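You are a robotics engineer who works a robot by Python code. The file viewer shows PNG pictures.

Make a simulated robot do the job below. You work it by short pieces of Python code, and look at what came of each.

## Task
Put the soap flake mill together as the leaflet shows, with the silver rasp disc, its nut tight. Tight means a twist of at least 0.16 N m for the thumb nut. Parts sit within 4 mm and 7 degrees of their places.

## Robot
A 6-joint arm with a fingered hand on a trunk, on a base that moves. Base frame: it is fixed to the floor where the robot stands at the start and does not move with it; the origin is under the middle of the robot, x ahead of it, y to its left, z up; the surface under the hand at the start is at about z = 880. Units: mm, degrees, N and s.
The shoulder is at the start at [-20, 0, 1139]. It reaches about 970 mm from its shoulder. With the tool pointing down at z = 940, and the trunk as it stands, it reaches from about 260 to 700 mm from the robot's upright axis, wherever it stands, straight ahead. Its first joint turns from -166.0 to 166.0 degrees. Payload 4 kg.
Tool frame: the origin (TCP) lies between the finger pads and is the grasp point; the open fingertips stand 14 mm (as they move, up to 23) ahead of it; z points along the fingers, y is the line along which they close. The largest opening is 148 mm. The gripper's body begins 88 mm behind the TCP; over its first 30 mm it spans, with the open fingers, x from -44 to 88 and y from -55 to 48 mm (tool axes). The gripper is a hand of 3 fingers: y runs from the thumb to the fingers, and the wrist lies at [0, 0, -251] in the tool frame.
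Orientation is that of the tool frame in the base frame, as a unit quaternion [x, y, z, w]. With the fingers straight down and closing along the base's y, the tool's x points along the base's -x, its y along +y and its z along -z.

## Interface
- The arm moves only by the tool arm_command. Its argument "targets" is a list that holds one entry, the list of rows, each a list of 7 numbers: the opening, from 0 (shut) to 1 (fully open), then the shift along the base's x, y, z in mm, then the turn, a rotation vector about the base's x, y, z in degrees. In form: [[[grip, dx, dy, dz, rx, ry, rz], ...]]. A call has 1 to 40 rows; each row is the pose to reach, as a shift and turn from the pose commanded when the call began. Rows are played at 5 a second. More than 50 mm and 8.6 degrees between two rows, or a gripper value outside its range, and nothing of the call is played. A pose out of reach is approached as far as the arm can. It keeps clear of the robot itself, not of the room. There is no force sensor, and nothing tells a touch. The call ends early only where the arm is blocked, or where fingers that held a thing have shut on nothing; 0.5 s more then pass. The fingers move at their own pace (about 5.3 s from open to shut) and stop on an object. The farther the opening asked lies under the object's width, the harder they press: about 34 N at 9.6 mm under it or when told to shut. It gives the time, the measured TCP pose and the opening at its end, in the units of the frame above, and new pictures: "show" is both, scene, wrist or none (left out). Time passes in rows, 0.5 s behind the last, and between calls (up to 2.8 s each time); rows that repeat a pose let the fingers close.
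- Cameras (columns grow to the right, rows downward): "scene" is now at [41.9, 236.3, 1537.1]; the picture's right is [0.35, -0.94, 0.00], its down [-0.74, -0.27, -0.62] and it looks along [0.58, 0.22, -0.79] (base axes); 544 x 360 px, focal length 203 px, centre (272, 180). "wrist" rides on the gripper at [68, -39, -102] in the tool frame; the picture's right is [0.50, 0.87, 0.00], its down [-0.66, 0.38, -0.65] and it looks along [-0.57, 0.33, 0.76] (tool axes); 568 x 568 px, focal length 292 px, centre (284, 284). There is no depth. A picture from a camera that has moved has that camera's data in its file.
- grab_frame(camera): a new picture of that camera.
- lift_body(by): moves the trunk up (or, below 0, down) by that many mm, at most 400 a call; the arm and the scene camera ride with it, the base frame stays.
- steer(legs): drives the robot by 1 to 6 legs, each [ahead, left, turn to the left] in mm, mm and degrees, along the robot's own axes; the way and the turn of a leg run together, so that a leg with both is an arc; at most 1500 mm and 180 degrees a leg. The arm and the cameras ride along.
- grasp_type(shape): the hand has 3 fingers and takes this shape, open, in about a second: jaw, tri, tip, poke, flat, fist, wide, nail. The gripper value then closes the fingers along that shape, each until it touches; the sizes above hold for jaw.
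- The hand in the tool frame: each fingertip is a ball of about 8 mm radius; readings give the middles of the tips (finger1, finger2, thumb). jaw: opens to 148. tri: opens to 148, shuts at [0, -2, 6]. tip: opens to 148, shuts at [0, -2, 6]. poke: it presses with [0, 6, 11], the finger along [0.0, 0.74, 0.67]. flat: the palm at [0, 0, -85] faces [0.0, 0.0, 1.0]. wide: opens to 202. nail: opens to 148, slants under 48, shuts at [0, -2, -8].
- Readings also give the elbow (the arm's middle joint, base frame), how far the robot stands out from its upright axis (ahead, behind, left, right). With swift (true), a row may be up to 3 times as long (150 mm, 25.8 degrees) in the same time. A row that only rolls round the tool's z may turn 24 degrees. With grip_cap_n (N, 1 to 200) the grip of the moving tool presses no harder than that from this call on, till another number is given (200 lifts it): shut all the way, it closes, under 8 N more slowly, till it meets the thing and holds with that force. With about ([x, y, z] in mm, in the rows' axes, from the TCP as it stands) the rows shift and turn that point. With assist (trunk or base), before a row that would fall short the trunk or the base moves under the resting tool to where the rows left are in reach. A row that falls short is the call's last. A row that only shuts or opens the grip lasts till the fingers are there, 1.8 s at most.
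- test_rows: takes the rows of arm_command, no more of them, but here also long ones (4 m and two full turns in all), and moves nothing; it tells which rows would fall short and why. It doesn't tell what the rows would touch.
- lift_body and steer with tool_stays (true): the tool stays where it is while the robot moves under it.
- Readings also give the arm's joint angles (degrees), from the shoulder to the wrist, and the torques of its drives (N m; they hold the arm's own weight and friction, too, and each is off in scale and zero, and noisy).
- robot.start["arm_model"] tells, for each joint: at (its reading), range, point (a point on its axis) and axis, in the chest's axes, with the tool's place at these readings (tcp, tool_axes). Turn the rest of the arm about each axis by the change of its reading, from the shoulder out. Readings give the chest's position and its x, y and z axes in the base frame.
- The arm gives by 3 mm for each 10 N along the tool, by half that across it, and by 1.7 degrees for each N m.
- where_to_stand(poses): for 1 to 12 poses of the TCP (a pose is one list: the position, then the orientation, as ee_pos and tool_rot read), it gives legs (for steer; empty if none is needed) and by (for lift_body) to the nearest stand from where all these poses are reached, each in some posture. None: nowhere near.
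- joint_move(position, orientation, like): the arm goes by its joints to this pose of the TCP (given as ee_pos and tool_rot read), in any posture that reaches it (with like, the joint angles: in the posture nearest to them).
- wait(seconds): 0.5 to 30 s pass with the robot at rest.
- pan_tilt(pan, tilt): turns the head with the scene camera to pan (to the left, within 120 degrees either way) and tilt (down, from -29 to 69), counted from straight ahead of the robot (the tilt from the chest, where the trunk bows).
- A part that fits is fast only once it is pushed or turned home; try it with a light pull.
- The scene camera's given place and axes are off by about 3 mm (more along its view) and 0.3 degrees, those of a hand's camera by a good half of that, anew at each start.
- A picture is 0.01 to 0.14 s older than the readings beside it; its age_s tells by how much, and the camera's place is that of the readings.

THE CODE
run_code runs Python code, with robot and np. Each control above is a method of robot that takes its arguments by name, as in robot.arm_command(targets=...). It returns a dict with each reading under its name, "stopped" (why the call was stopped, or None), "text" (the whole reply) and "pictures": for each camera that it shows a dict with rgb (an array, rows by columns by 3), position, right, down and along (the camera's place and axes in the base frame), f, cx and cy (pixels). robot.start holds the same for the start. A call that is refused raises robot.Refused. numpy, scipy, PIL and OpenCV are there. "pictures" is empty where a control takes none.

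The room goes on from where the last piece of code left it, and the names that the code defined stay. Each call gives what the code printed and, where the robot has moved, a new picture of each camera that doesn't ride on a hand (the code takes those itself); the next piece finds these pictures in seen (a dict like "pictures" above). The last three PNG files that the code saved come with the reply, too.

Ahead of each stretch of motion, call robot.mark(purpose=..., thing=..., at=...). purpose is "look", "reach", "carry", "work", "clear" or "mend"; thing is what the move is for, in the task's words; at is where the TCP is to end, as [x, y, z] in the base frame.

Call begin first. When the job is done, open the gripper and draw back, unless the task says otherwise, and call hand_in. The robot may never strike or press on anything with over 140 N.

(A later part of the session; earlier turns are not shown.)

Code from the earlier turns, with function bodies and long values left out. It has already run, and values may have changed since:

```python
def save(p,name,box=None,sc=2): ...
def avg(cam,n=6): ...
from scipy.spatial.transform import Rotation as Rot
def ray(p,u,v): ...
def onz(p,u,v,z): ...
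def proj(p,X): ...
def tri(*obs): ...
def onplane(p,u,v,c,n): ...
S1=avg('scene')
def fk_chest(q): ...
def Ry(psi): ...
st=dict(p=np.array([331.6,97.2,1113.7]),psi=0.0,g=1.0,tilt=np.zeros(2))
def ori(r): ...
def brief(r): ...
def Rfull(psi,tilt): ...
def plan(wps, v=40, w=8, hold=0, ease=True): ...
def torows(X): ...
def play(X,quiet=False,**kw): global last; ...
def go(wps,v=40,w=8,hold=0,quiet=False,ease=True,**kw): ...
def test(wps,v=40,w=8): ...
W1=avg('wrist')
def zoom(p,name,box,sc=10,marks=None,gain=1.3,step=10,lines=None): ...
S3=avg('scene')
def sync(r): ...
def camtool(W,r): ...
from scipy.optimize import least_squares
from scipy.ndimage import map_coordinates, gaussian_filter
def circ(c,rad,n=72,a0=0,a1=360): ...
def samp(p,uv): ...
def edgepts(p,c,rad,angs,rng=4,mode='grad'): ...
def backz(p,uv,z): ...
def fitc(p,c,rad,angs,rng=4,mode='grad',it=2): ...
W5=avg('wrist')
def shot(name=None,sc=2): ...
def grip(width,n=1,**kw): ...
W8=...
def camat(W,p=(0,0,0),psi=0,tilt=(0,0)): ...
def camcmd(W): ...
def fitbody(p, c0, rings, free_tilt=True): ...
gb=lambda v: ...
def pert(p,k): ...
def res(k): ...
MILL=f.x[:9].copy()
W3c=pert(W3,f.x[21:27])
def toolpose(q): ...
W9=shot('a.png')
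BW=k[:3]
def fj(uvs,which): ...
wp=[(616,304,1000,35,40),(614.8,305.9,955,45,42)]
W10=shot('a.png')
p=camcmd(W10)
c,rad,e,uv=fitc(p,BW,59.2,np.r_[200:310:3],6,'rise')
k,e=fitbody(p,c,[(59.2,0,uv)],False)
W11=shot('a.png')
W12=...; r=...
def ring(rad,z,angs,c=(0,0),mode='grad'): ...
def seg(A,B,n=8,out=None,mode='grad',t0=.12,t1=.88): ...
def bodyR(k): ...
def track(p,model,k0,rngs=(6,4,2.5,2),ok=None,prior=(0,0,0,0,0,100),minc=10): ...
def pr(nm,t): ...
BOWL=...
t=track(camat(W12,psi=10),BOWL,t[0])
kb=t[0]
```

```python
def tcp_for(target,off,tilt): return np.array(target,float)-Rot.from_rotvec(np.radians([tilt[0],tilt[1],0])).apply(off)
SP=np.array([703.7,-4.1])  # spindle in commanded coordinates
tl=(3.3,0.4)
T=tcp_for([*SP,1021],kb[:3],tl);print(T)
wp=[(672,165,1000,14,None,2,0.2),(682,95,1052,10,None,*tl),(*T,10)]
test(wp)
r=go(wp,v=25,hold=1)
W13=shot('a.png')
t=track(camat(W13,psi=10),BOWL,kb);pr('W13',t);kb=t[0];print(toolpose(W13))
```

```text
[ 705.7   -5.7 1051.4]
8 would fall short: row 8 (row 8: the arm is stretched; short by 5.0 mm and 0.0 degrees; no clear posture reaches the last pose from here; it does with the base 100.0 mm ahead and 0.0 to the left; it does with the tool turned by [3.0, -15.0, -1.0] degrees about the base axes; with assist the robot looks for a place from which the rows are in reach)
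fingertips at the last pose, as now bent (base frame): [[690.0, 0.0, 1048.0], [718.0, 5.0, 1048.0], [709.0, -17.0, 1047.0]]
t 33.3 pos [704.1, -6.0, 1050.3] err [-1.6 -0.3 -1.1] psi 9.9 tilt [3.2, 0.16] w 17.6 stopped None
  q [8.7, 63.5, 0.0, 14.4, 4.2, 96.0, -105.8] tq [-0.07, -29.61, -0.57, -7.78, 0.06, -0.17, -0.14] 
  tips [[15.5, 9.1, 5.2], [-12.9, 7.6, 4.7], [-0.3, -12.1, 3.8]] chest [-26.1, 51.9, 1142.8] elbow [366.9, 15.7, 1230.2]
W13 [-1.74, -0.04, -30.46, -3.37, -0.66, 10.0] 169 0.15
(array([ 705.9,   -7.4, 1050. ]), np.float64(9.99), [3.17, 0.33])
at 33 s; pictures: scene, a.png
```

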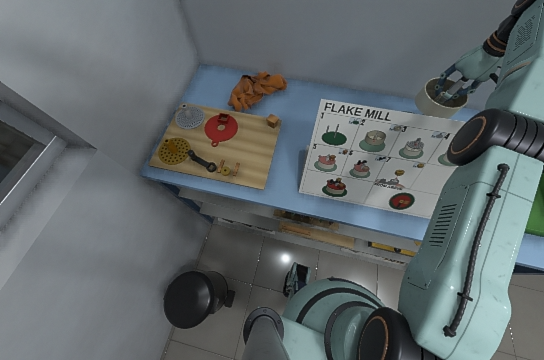

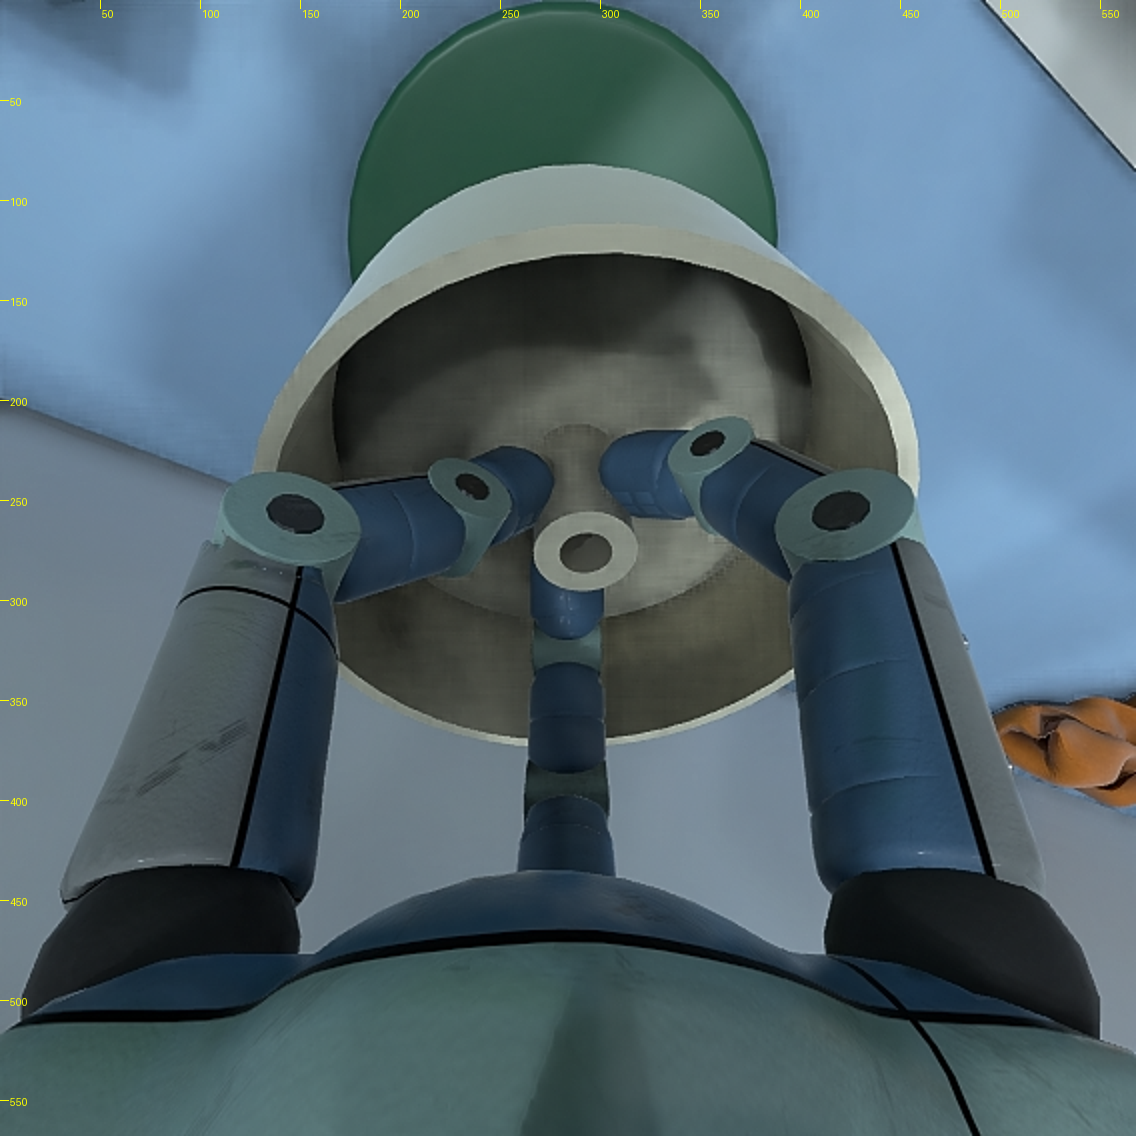

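```python
nb=lambda v:-v[:,2]
BASE=ring(87.15,0,np.r_[0:360:3],mode=nb)
tA=track(W3c,ring(87.15,0,np.r_[130:312:3],mode=nb),[701.1,-2.7,892.5,0,0,0],prior=(0,0,0,100,100,100));pr('W3',tA)
for tilt in ((3.2,0.25),(3.3,0.4)):
    p=camat(W13,st['p'],10,tilt)
    tB=track(p,ring(87.15,0,np.r_[130:312:3],mode=nb),[703,-3,892.5,0,0,0],prior=(0,0,0,100,100,100),ok=lambda u,v:v<120);pr('W13',tB)
    print(' hole',st['p']+Rot.from_rotvec(np.radians([*tilt,0])).apply(kb[:3]),'tip',tB[0][:3]-tA[0][:3]+MILL[:3])
def chest(r): return np.array(r['chest position']),np.array(r['chest axes']).T
def ik(p,psi,tilt,r=None):
    r=r or last;c,A=chest(r);Rt=Rfull(psi,tilt).as_matrix()
    def e(q):
        T,_=fk_chest([q[0],q[1],0,*q[2:]]);return np.r_[c+A@T[:3,3]-p,200*Rot.from_matrix(A@T[:3,:3]@Rt.T).as_rotvec()]
    q0=np.delete(r['joint angles'],2);q0[2]=max(q0[2],35);f=least_squares(e,q0);q=np.insert(f.x,2,0)
    return q,np.linalg.norm(f.fun),c+fk_chest(q)[1]@A.T
LT=np.linspace([438,322,1151],[519,-88,1148],60)
def clear(P):
    fa=P[5]-P[4];pts=np.vstack([np.linspace(P[1],P[3],20),np.linspace(P[3],P[4],10),np.linspace(P[4],P[5],20)])
    D=np.linalg.norm(pts[:,None]-LT[None],axis=2).min(1);return D[:20].min().round(),D[20:30].min().round(),D[30:].min().round()
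for z in (1051,990,925):
    q,e,P=ik(np.array([705.7,-5.7,z]),10,tl);print(z,q,round(e,1),P[3],clear(P))
S5=avg('scene');c,A=chest(last);P=c+fk_chest(last['joint angles'])[1]@A.T
zoom(S5,'a.png',(380,0,544,220),6,marks=proj(S5,np.vstack([P[3:],np.linspace(P[4],P[5],8)])),lines=[proj(S5,np.linspace(P[4],P[5],8)+[0,45,0]),proj(S5,np.linspace(P[4],P[5],8)+[0,25,-38])])
```

```text
W3 [701.0, -2.89, 891.81, 0.0, 0.0, 0.0] 61 0.1
W13 [701.55, -2.03, 892.95, 0.0, 0.0, 0.0] 44 0.1
 hole [ 703.8   -4.1 1021. ] tip [ 701.6   -1.9 1014.1]
W13 [701.1, -1.73, 892.98, 0.0, 0.0, -0.0] 44 0.11
 hole [ 703.8   -4.  1021. ] tip [ 701.1   -1.6 1014.2]
1051 [   8.6   64.6    0.    12.1    4.3   97.1 -105.7] 1.2 [ 368.5   15.1 1223.4] (np.float64(148.0), np.float64(124.0), np.float64(128.0))
990 [   8.5   60.6    0.    30.4    4.3   83.1 -106.6] 0.0 [ 361.8   16.9 1248.8] (np.float64(167.0), np.float64(125.0), np.float64(119.0))
925 [   8.4   63.2    0.    35.9    4.4   75.1 -107.2] 0.0 [ 366.4   16.6 1232.3] (np.float64(154.0), np.float64(92.0), np.float64(82.0))
at 33 s; pictures: a.png
```

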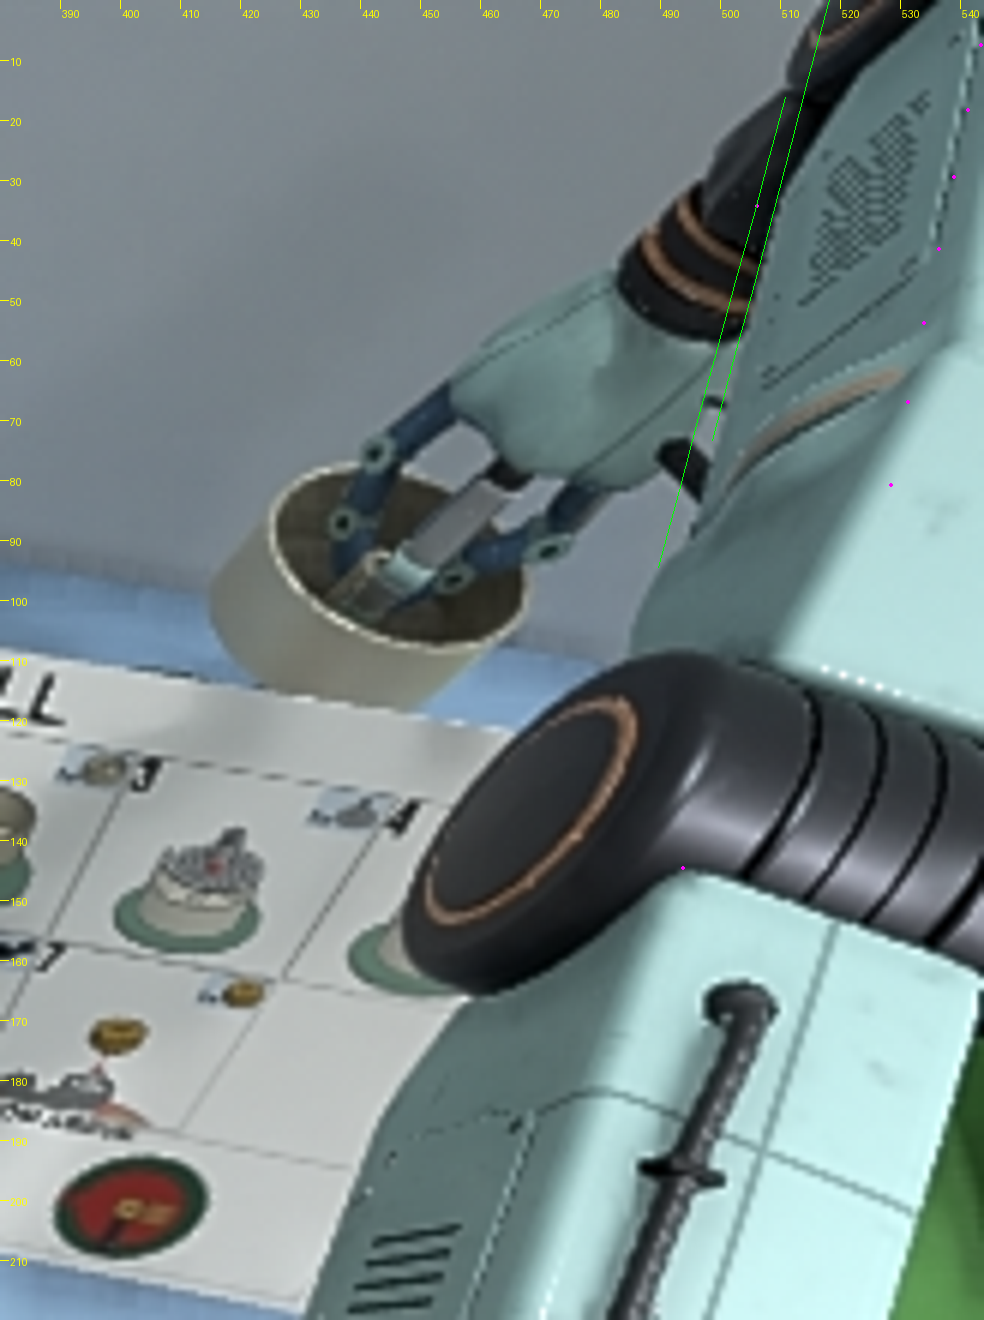

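```python
def meantilt(W): return (np.array(W['cmd']['tilt'])+ori(W['r'])[1]+np.array(toolpose(W)[2]))/3
def bowlcheck(W):
    global kb
    t=track(camat(W,psi=10),BOWL,kb);pr('bowl in hand',t);kb=t[0];tilt=meantilt(W);p=camat(W,st['p'],10,tilt)
    tB=track(p,ring(87.15,0,np.r_[130:312:3],mode=nb),[702,-2.5,892.5,0,0,0],prior=(0,0,0,100,100,100),ok=lambda u,v:v<120);pr('base',tB)
    hole=st['p']+Rot.from_rotvec(np.radians([*tilt,0])).apply(kb[:3]);tip=tB[0][:3]-tA[0][:3]+MILL[:3]
    print('hole',hole,'tip',tip,'lean',tilt+kb[3:5]);return tip-hole
r=go([(703.4,-3.6,1047.5)],hold=1)
W14=shot();d=bowlcheck(W14);print(toolpose(W14))
```

```text
t 33.9 pos [702.8, -4.3, 1047.5] err [-0.6 -0.7  0. ] psi 10.0 tilt [3.19, 0.28] w 17.7 stopped None
  q [8.5, 60.8, 0.0, 20.6, 4.2, 92.6, -105.9] tq [0.26, -29.22, -0.62, -8.21, 0.06, -0.15, -0.13] 
  tips [[15.5, 9.1, 5.2], [-12.9, 7.6, 4.7], [-0.3, -12.1, 3.8]] chest [-26.4, 51.0, 1142.1] elbow [360.9, 16.7, 1250.0]
bowl in hand [-1.72, -0.12, -30.46, -3.28, -0.64, 10.0] 170 0.19
base [700.14, -2.01, 892.41, 0.0, 0.0, -0.0] 44 0.1
hole [ 701.5   -2.  1017.1] tip [ 700.2   -1.9 1013.6] lean [-0.  -0.3]
(array([ 704.3,   -4. , 1047.1]), np.float64(10.04), [3.2, 0.33])
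at 34 s; pictures: scene
```

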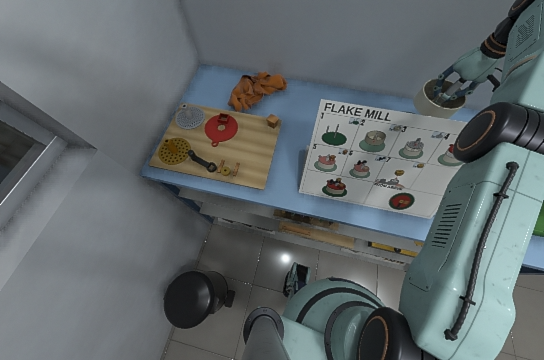

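```python
r=go([(702.4,-3.6,1044),(702.4,-3.6,1035)],v=4,ease=False)
W15=shot('a.png');d=bowlcheck(W15);print(toolpose(W15))
```

```text
t 35.1 pos [702.7, -4.3, 1035.0] err [ 0.3 -0.7  0. ] psi 10.0 tilt [3.2, 0.16] w 17.6 stopped None
  q [8.4, 59.4, 0.0, 25.3, 4.2, 89.2, -106.0] tq [0.01, -28.75, -0.47, -8.3, 0.08, -0.02, -0.1] 
  tips [[15.5, 9.1, 5.2], [-12.9, 7.6, 4.7], [-0.3, -12.1, 3.8]] chest [-26.4, 50.9, 1142.1] elbow [359.6, 17.9, 1255.6]
bowl in hand [-1.72, 0.08, -30.55, -2.62, -0.54, 10.0] 169 0.19
base [699.42, -2.55, 890.93, 0.0, 0.0, 0.0] 41 0.09
hole [ 700.5   -1.8 1004.5] tip [ 699.5   -2.4 1012.1] lean [ 0.6 -0.3]
(array([ 704.9,   -3.9, 1036.4]), np.float64(9.87), [3.19, 0.25])
at 35 s; pictures: scene, a.png
```

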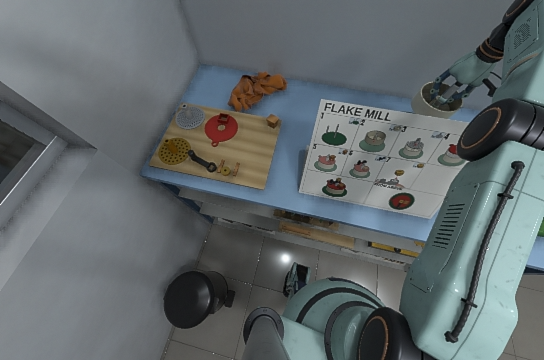

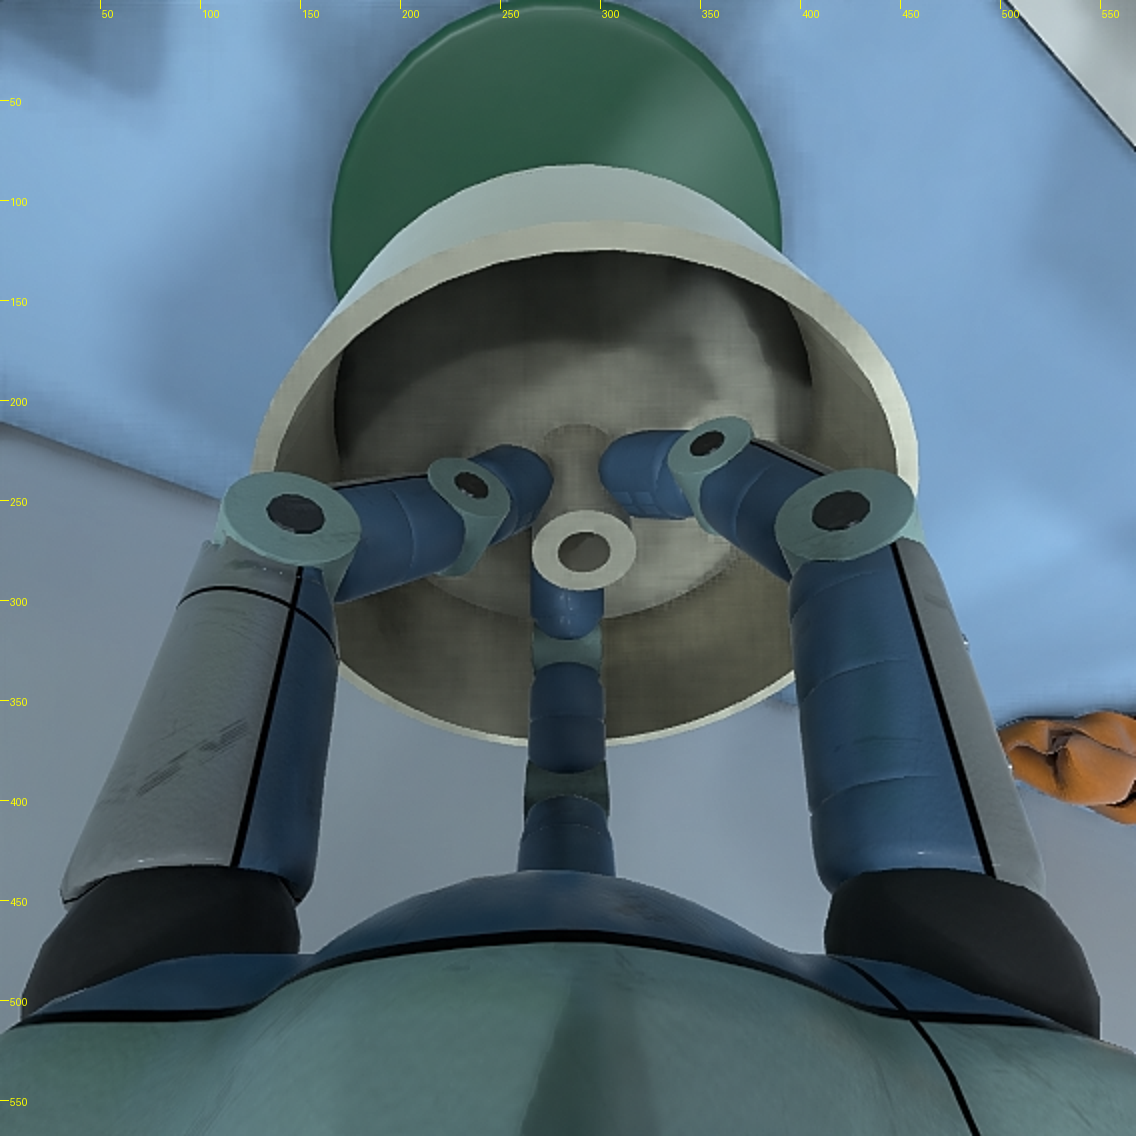

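```python
r=go([(701.6,-3.8,1026,10,None,2.7,0.5),(701.2,-3.8,995)],v=7)
W16=shot('a.png');d=bowlcheck(W16);print(toolpose(W16))
```

```text
t 36.8 pos [702.0, -2.8, 995.7] err [0.8 1.  0.7] psi 10.1 tilt [2.59, 0.57] w 18.5 stopped None
  q [8.1, 58.7, 0.0, 33.5, 3.5, 82.1, -106.2] tq [-0.69, -28.55, -0.44, -8.11, 0.4, -0.18, -0.11] 
  tips [[14.4, 8.2, 5.1], [-15.4, 6.0, 4.0], [0.5, -11.0, 4.1]] chest [-26.3, 50.7, 1142.1] elbow [359.5, 19.7, 1259.0]
bowl in hand [-1.53, -0.19, -29.93, -4.03, 0.64, 10.0] 159 0.2
base [700.1, -2.41, 891.44, 0.0, 0.0, -0.0] 42 0.11
hole [699.4  -2.6 965.1] tip [ 700.1   -2.3 1012.6] lean [-1.4  1.2]
(array([702.1,  -4.7, 995.4]), np.float64(10.01), [2.53, 0.62])
at 37 s; pictures: scene, a.png
```

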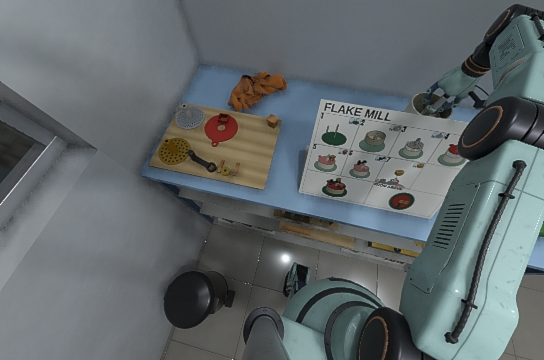

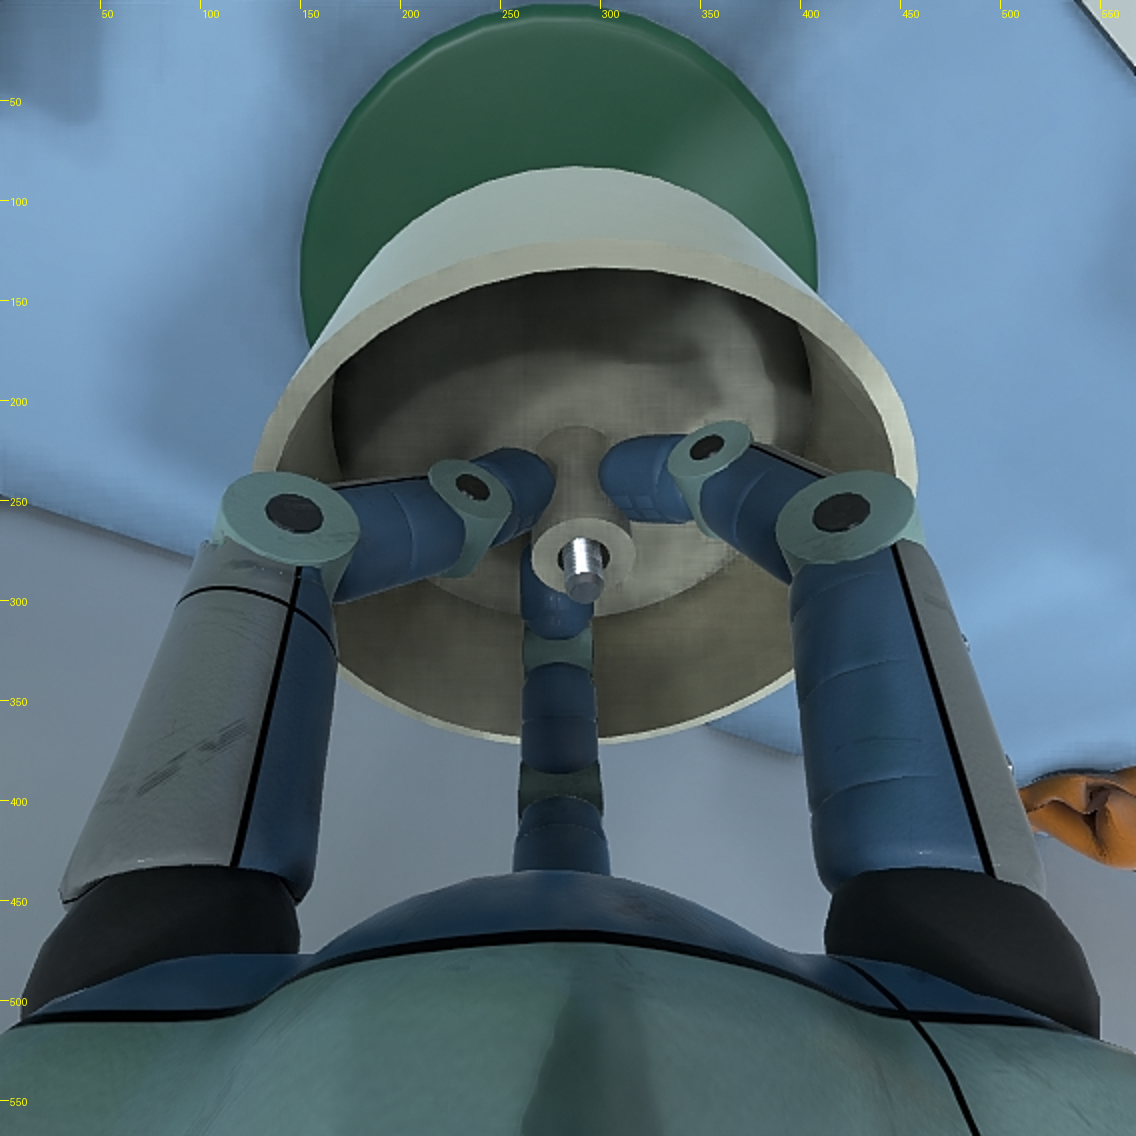

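```python
r=go([(700.5,-4.5,985,10,None,2.8,0.2),(700.3,-4.5,929.5)],v=9)
W17=shot('a.png');d=bowlcheck(W17);print(toolpose(W17))
```

```text
t 39.1 pos [702.8, -5.5, 932.1] err [ 2.5 -1.   2.6] psi 10.0 tilt [2.75, 0.13] w 18.7 stopped None
  q [8.2, 61.0, 0.0, 39.5, 3.9, 73.3, -106.9] tq [0.19, -29.35, -0.4, -7.88, 0.01, -0.17, -0.12] 
  tips [[15.3, 8.8, 4.7], [-13.7, 6.9, 5.2], [-0.8, -11.3, 2.9]] chest [-26.2, 50.9, 1142.1] elbow [363.5, 16.0, 1247.4]
bowl in hand [-1.99, -0.27, -29.93, -4.68, 0.47, 10.0] 153 0.22
base [709.43, -8.78, 860.87, 0.0, -0.0, -0.0] 12 0.26
hole [698.2  -3.3 899.6] tip [709.5  -8.6 982.1] lean [-1.9  0.7]
(array([701. ,  -5.3, 930. ]), np.float64(9.95), [2.75, 0.23])
at 39 s; pictures: scene, a.png
```

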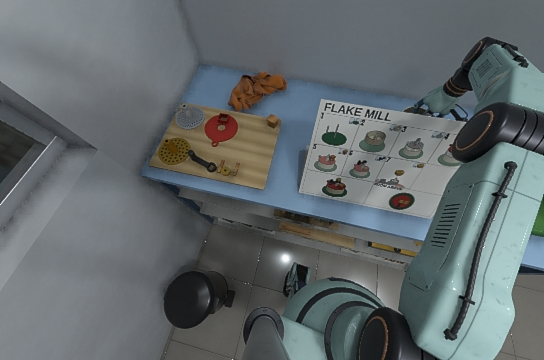

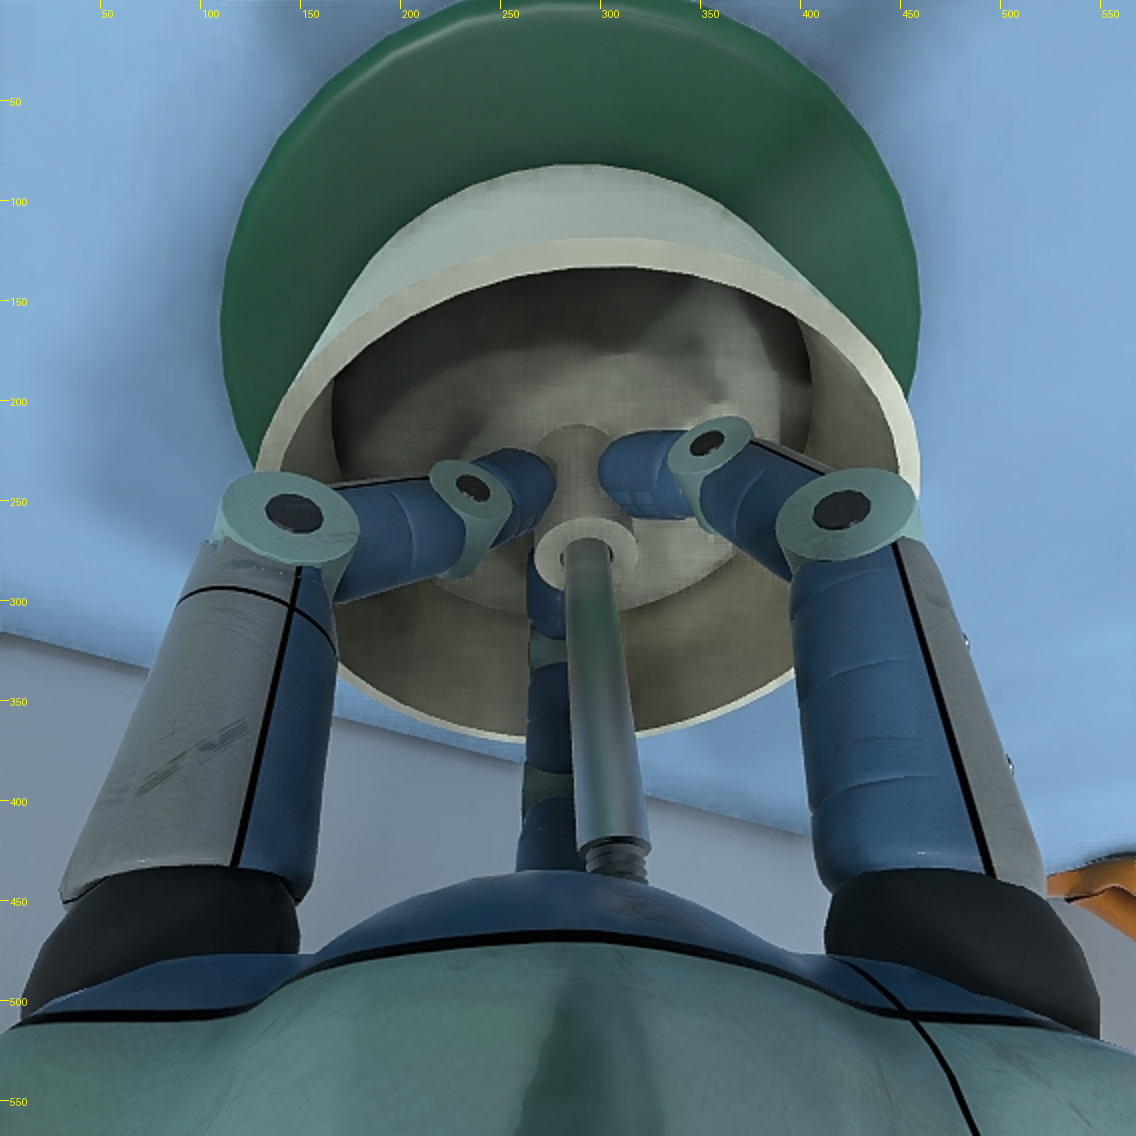

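```python
robot.mark(purpose='clear',thing='bowl',at=[697,0,1042])
r=grip(42,1)
r=go([(700.3,-4,990,10,46,0,0),(698,-2,1042,10,50)],v=25)
W18=shot('a.png');print(toolpose(W18))
p=camat(W18,st['p'],10,meantilt(W18))
pr('bowl',track(p,BOWL,[701,-2.7,893,0,0,10],ok=lambda u,v:v<195))
pr('base',track(p,ring(87.15,0,np.r_[110:332:3],mode=nb),[701,-2.5,892,0,0,0],prior=(0,0,0,100,100,100),ok=lambda u,v:v<195))
zoom(S3,'b.png',(160,90,250,175),13)
```

```text
t 40.2 pos [703.0, -6.4, 930.8] err [ 2.7 -1.9  1.3] psi 10.0 tilt [2.75, 0.13] w 42.7 stopped None
  q [8.2, 61.0, 0.0, 39.4, 3.9, 73.4, -106.9] tq [-0.08, -27.66, -0.51, -7.59, 0.07, -0.13, -0.13] 
  tips [[25.8, 15.0, 6.2], [-24.8, 14.5, 6.3], [1.1, -29.2, 5.9]] chest [-26.3, 50.9, 1142.1] elbow [363.5, 16.0, 1247.4]
t 42.0 pos [698.3, -3.8, 1042.6] err [ 0.3 -1.8  0.6] psi 10.0 tilt [0.46, 0.04] w 49.5 stopped None
  q [7.4, 55.7, 0.0, 31.6, 1.2, 86.0, -105.0] tq [-0.17, -27.27, -0.5, -7.81, 0.06, -0.05, -0.13] 
  tips [[28.5, 16.3, 5.8], [-29.3, 17.0, 6.4], [-0.1, -32.3, 5.6]] chest [-26.4, 50.9, 1142.1] elbow [351.7, 26.0, 1279.1]
(array([ 699. ,   -3.7, 1043.5]), np.float64(9.92), [0.28, -0.01])
bowl [699.59, -1.84, 896.38, -0.59, 0.42, 10.0] 115 0.1
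base [699.89, -1.32, 891.57, 0.0, 0.0, 0.0] 74 0.11
at 42 s; pictures: scene, a.png, b.png
```

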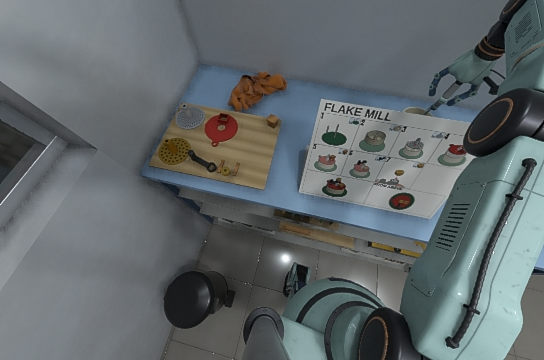

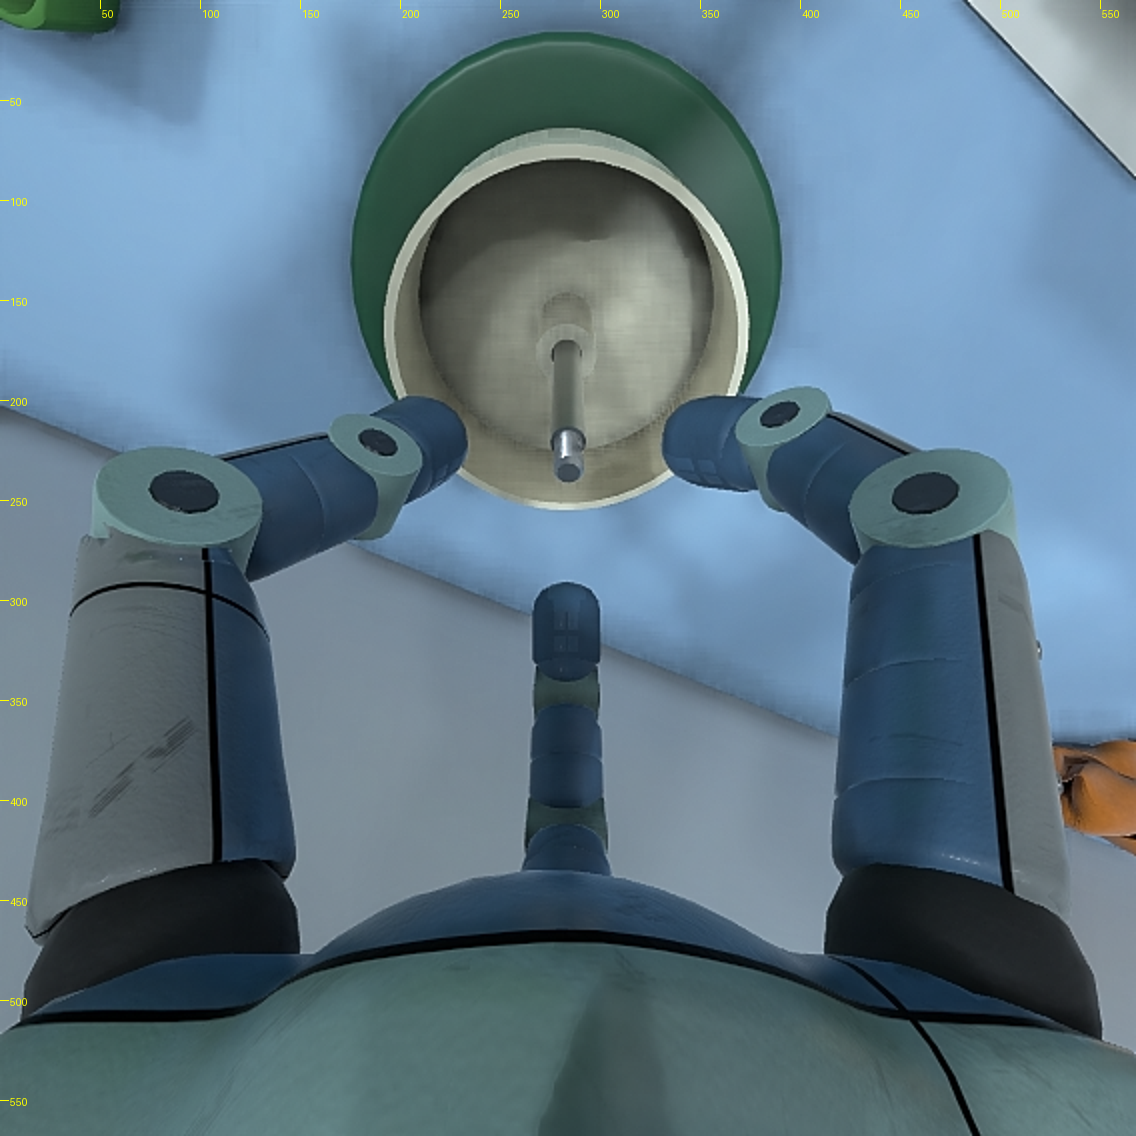

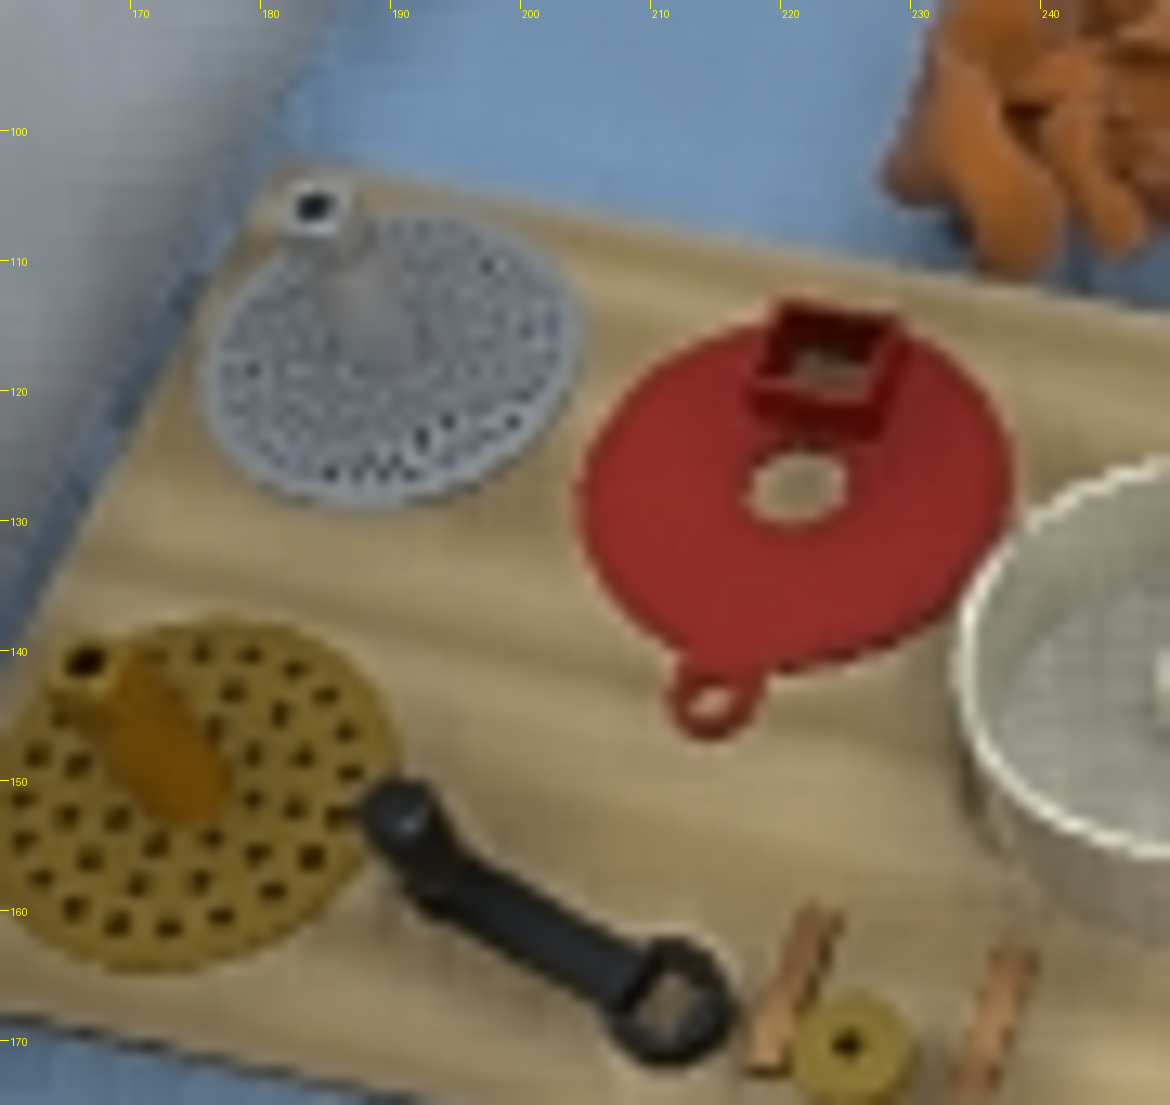

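```python
for z in (892,896): print(fitc(S3,onz(S3,190,117.5,z),57,np.r_[-120:20:6,80:240:6],2,lambda v:v[:,2]-v[:,0])[:3])
for z in (950,960): print(onz(S3,184.2,105.8,z))
for p in (W5,W8): print(fitc(p,[417,790,895],57,np.r_[-90:10:4],6,lambda v:v[:,2]-v[:,0])[:3])
print('table left edge',[onz(S3,u/3,v/3,880) for u,v in ((420,523),(600,195))])
print('gold',onz(S3,174.5,151,895),'knob top',onz(S3,190.7,153,930))
print('pedal',[onz(S3,u/3,v/3,25) for u,v in ((705,873),(695,921),(686,868))])
```

```text
(array([422.2, 793.5, 892. ]), 57.06, 0.34)
(array([419.9, 790.3, 896. ]), 56.74, 0.38)
[425.1 796.6 950. ]
[418.4 787.7 960. ]
(array([422.8, 790.8, 895. ]), 55.56, 0.08)
(array([423.3, 792.7, 895. ]), 56.05, 0.1)
table left edge [array([145.2, 829.4, 880. ]), array([710.4, 927.6, 880. ])]
gold [267.1 761.1 895. ] knob top [269.1 679.5 930. ]
pedal [array([-163.4,  459.2,   25. ]), array([-250.8,  438.1,   25. ]), array([-170.9,  501.5,   25. ])]
at 42 s; pictures: none, as the robot has not moved
```

```python
def ok_(wps,v=40,w=8):
    X=plan(wps,v,w); X=X[np.unique(np.linspace(0,len(X)-1,min(40,len(X))).round().astype(int))]
    t=robot.test_rows(targets=[torows(X)])['text']
    if not t.startswith('every row'): raise RuntimeError(t)
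robot.mark(purpose='reach',thing='silver rasp disc',at=[422,791.5,932])
wp=[(672,110,1055,10,44),(610,320,1055),(530,480,1048),(440,560,1035)]
ok_(wp);r=go(wp)
W19=shot('a.png')
r=robot.steer(legs=[[-27.5,197,0]]);last=r;print(r['text']);sync(r)
W20=shot('b.png')
```

```text
t 45.5 pos [439.6, 562.9, 1033.7] err [-0.4  2.9 -1.3] psi 9.9 tilt [0.12, -0.1] w 44.9 stopped None
  q [-48.3, 49.6, 0.0, 49.5, -5.2, 76.4, -48.2] tq [-1.9, -25.51, -0.47, -8.06, 0.12, -0.07, -0.2] 
  tips [[26.5, 15.1, 6.0], [-26.0, 14.8, 6.0], [-0.1, -30.2, 5.8]] chest [-26.4, 51.0, 1142.1] elbow [226.9, 292.4, 1326.3]
time_s: 53.3
ee_pos: [405.9, 750.6, 1034.4]
tool_rot: [-0.087, 0.996, 0.002, 0.0]
grip_width: 44.9
shape: jaw
fingertips: [[26.5, 15.1, 6.0], [-26.0, 14.8, 6.0], [-0.1, -30.2, 5.8]]
joint angles: [-48.2, 49.5, 0.0, 49.5, -5.1, 76.4, -48.3]
joint torques: [-2.1, -25.87, -0.66, -7.91, 0.0, -0.04, -0.12]
elbow: [189.1, 481.7, 1329.0]
trunk travel left (down, up): [-288.0, 29.0]
robot x, y, heading: [-13.5, 240.5, 2.4]
stands out: [498.0, 268.0, 545.0, 260.0]
chest position: [-60.5, 239.4, 1142.8]
chest axes: [[0.9923, 0.0426, -0.1166], [-0.043, 0.9991, -0.0004], [0.1165, 0.0054, 0.9932]]
head pan, tilt: [20.5, 66.0]
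stopped in leg 1: the robot was blocked; the commanded pose is now the measured one
at 53 s; pictures: scene, a.png, b.png
```

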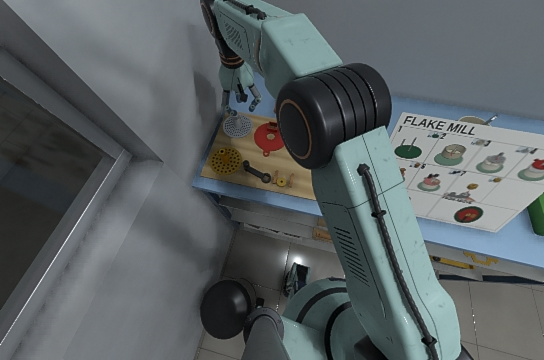

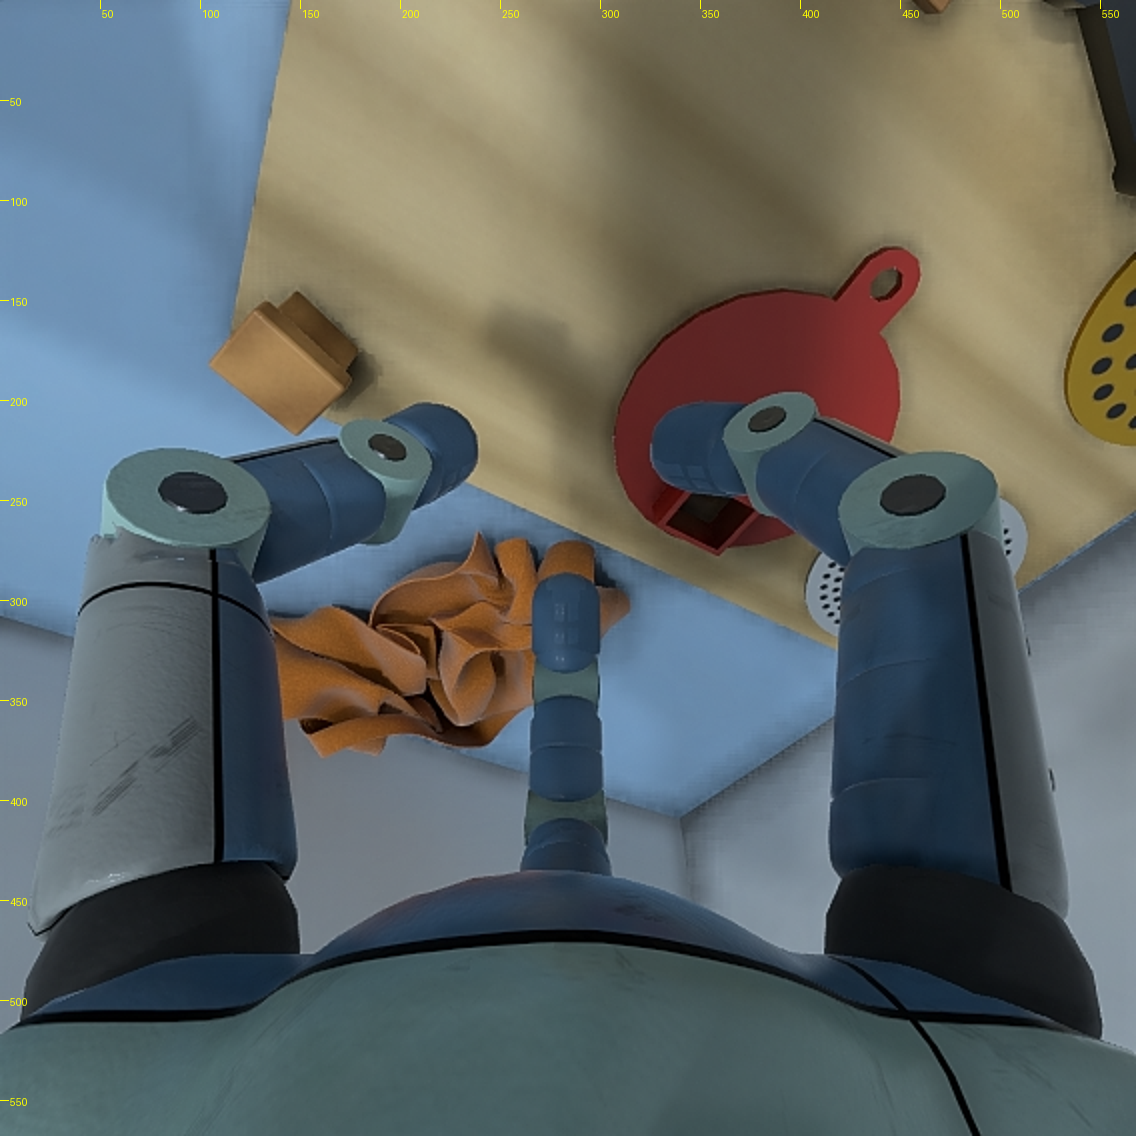

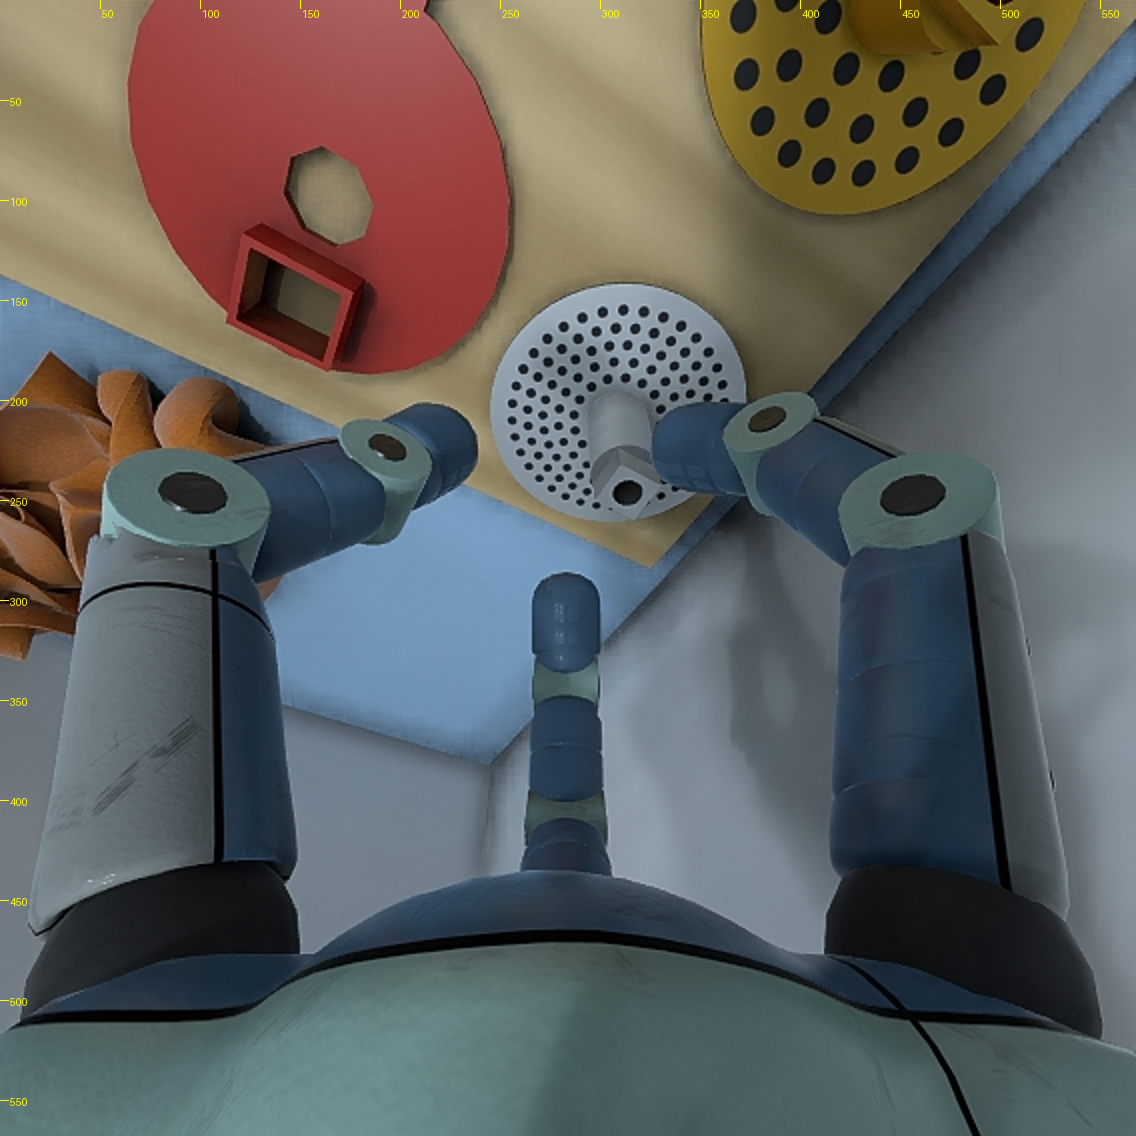

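```python
S6=avg('scene')
pts=[[-163.4,459.2,25],[-250.8,438.1,25],[-170.9,501.5,25]]
print(tri((S1,469/3,897/3),(S3,492/3,905/3)))
for z in (380,420,460):
    print([fitc(p,onz(p,u,v,z),135,np.r_[-60:170:6],5,'rise')[:3] for p,u,v in ((S1,181,296),(S3,188,300),(S6,224,309))])
zoom(S6,'a.png',(180,240,340,360),8,marks=proj(S6,pts),gain=2)
zoom(W20,'b.png',(240,130,380,270),9)
zoom(W20,'c.png',(100,60,210,195),9)
for z in (890,893,896):
    print([fitc(p,[422,791,z],56,an,5,lambda v:v[:,2]-v[:,0])[:3] for p,an in ((W20,np.r_[150:370:4]),(W5,np.r_[-90:10:4]),(W19,np.r_[-60:0:4,150:190:4]))])
```

```text
(array([-287.7,  712.9,  384.1]), [0.2, 0.2])
[(array([-230.5,  607.7,  380. ]), 122.13, 0.46), (array([-230.1,  608.6,  380. ]), 122.02, 0.5), (array([-231.5,  612.1,  380. ]), 121.74, 0.45)]
[(array([-221.5,  594.6,  420. ]), 117.83, 0.4), (array([-220.8,  597.1,  420. ]), 117.77, 0.37), (array([-223.2,  607.4,  420. ]), 117.42, 0.55)]
[(array([-212.5,  581.5,  460. ]), 113.54, 0.34), (array([-212.5,  585.4,  460. ]), 114.61, 0.7), (array([-230.2,  601.3,  460. ]), 127.24, 2.71)]
[(array([426.9, 797.2, 890. ]), 58.07, 0.03), (array([424.9, 798.3, 890. ]), 56.76, 0.05), (array([424.2, 799.3, 890. ]), 57.75, 0.06)]
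[(array([425.9, 796. , 893. ]), 57.36, 0.04), (array([423.5, 793.8, 893. ]), 56.1, 0.07), (array([423.7, 795.8, 893. ]), 57.05, 0.08)]
[(array([424.9, 794.8, 896. ]), 56.65, 0.03), (array([422.3, 789.3, 896. ]), 55.39, 0.07), (array([423.2, 792.2, 896. ]), 56.32, 0.08)]
at 53 s; pictures: a.png, b.png, c.png
```

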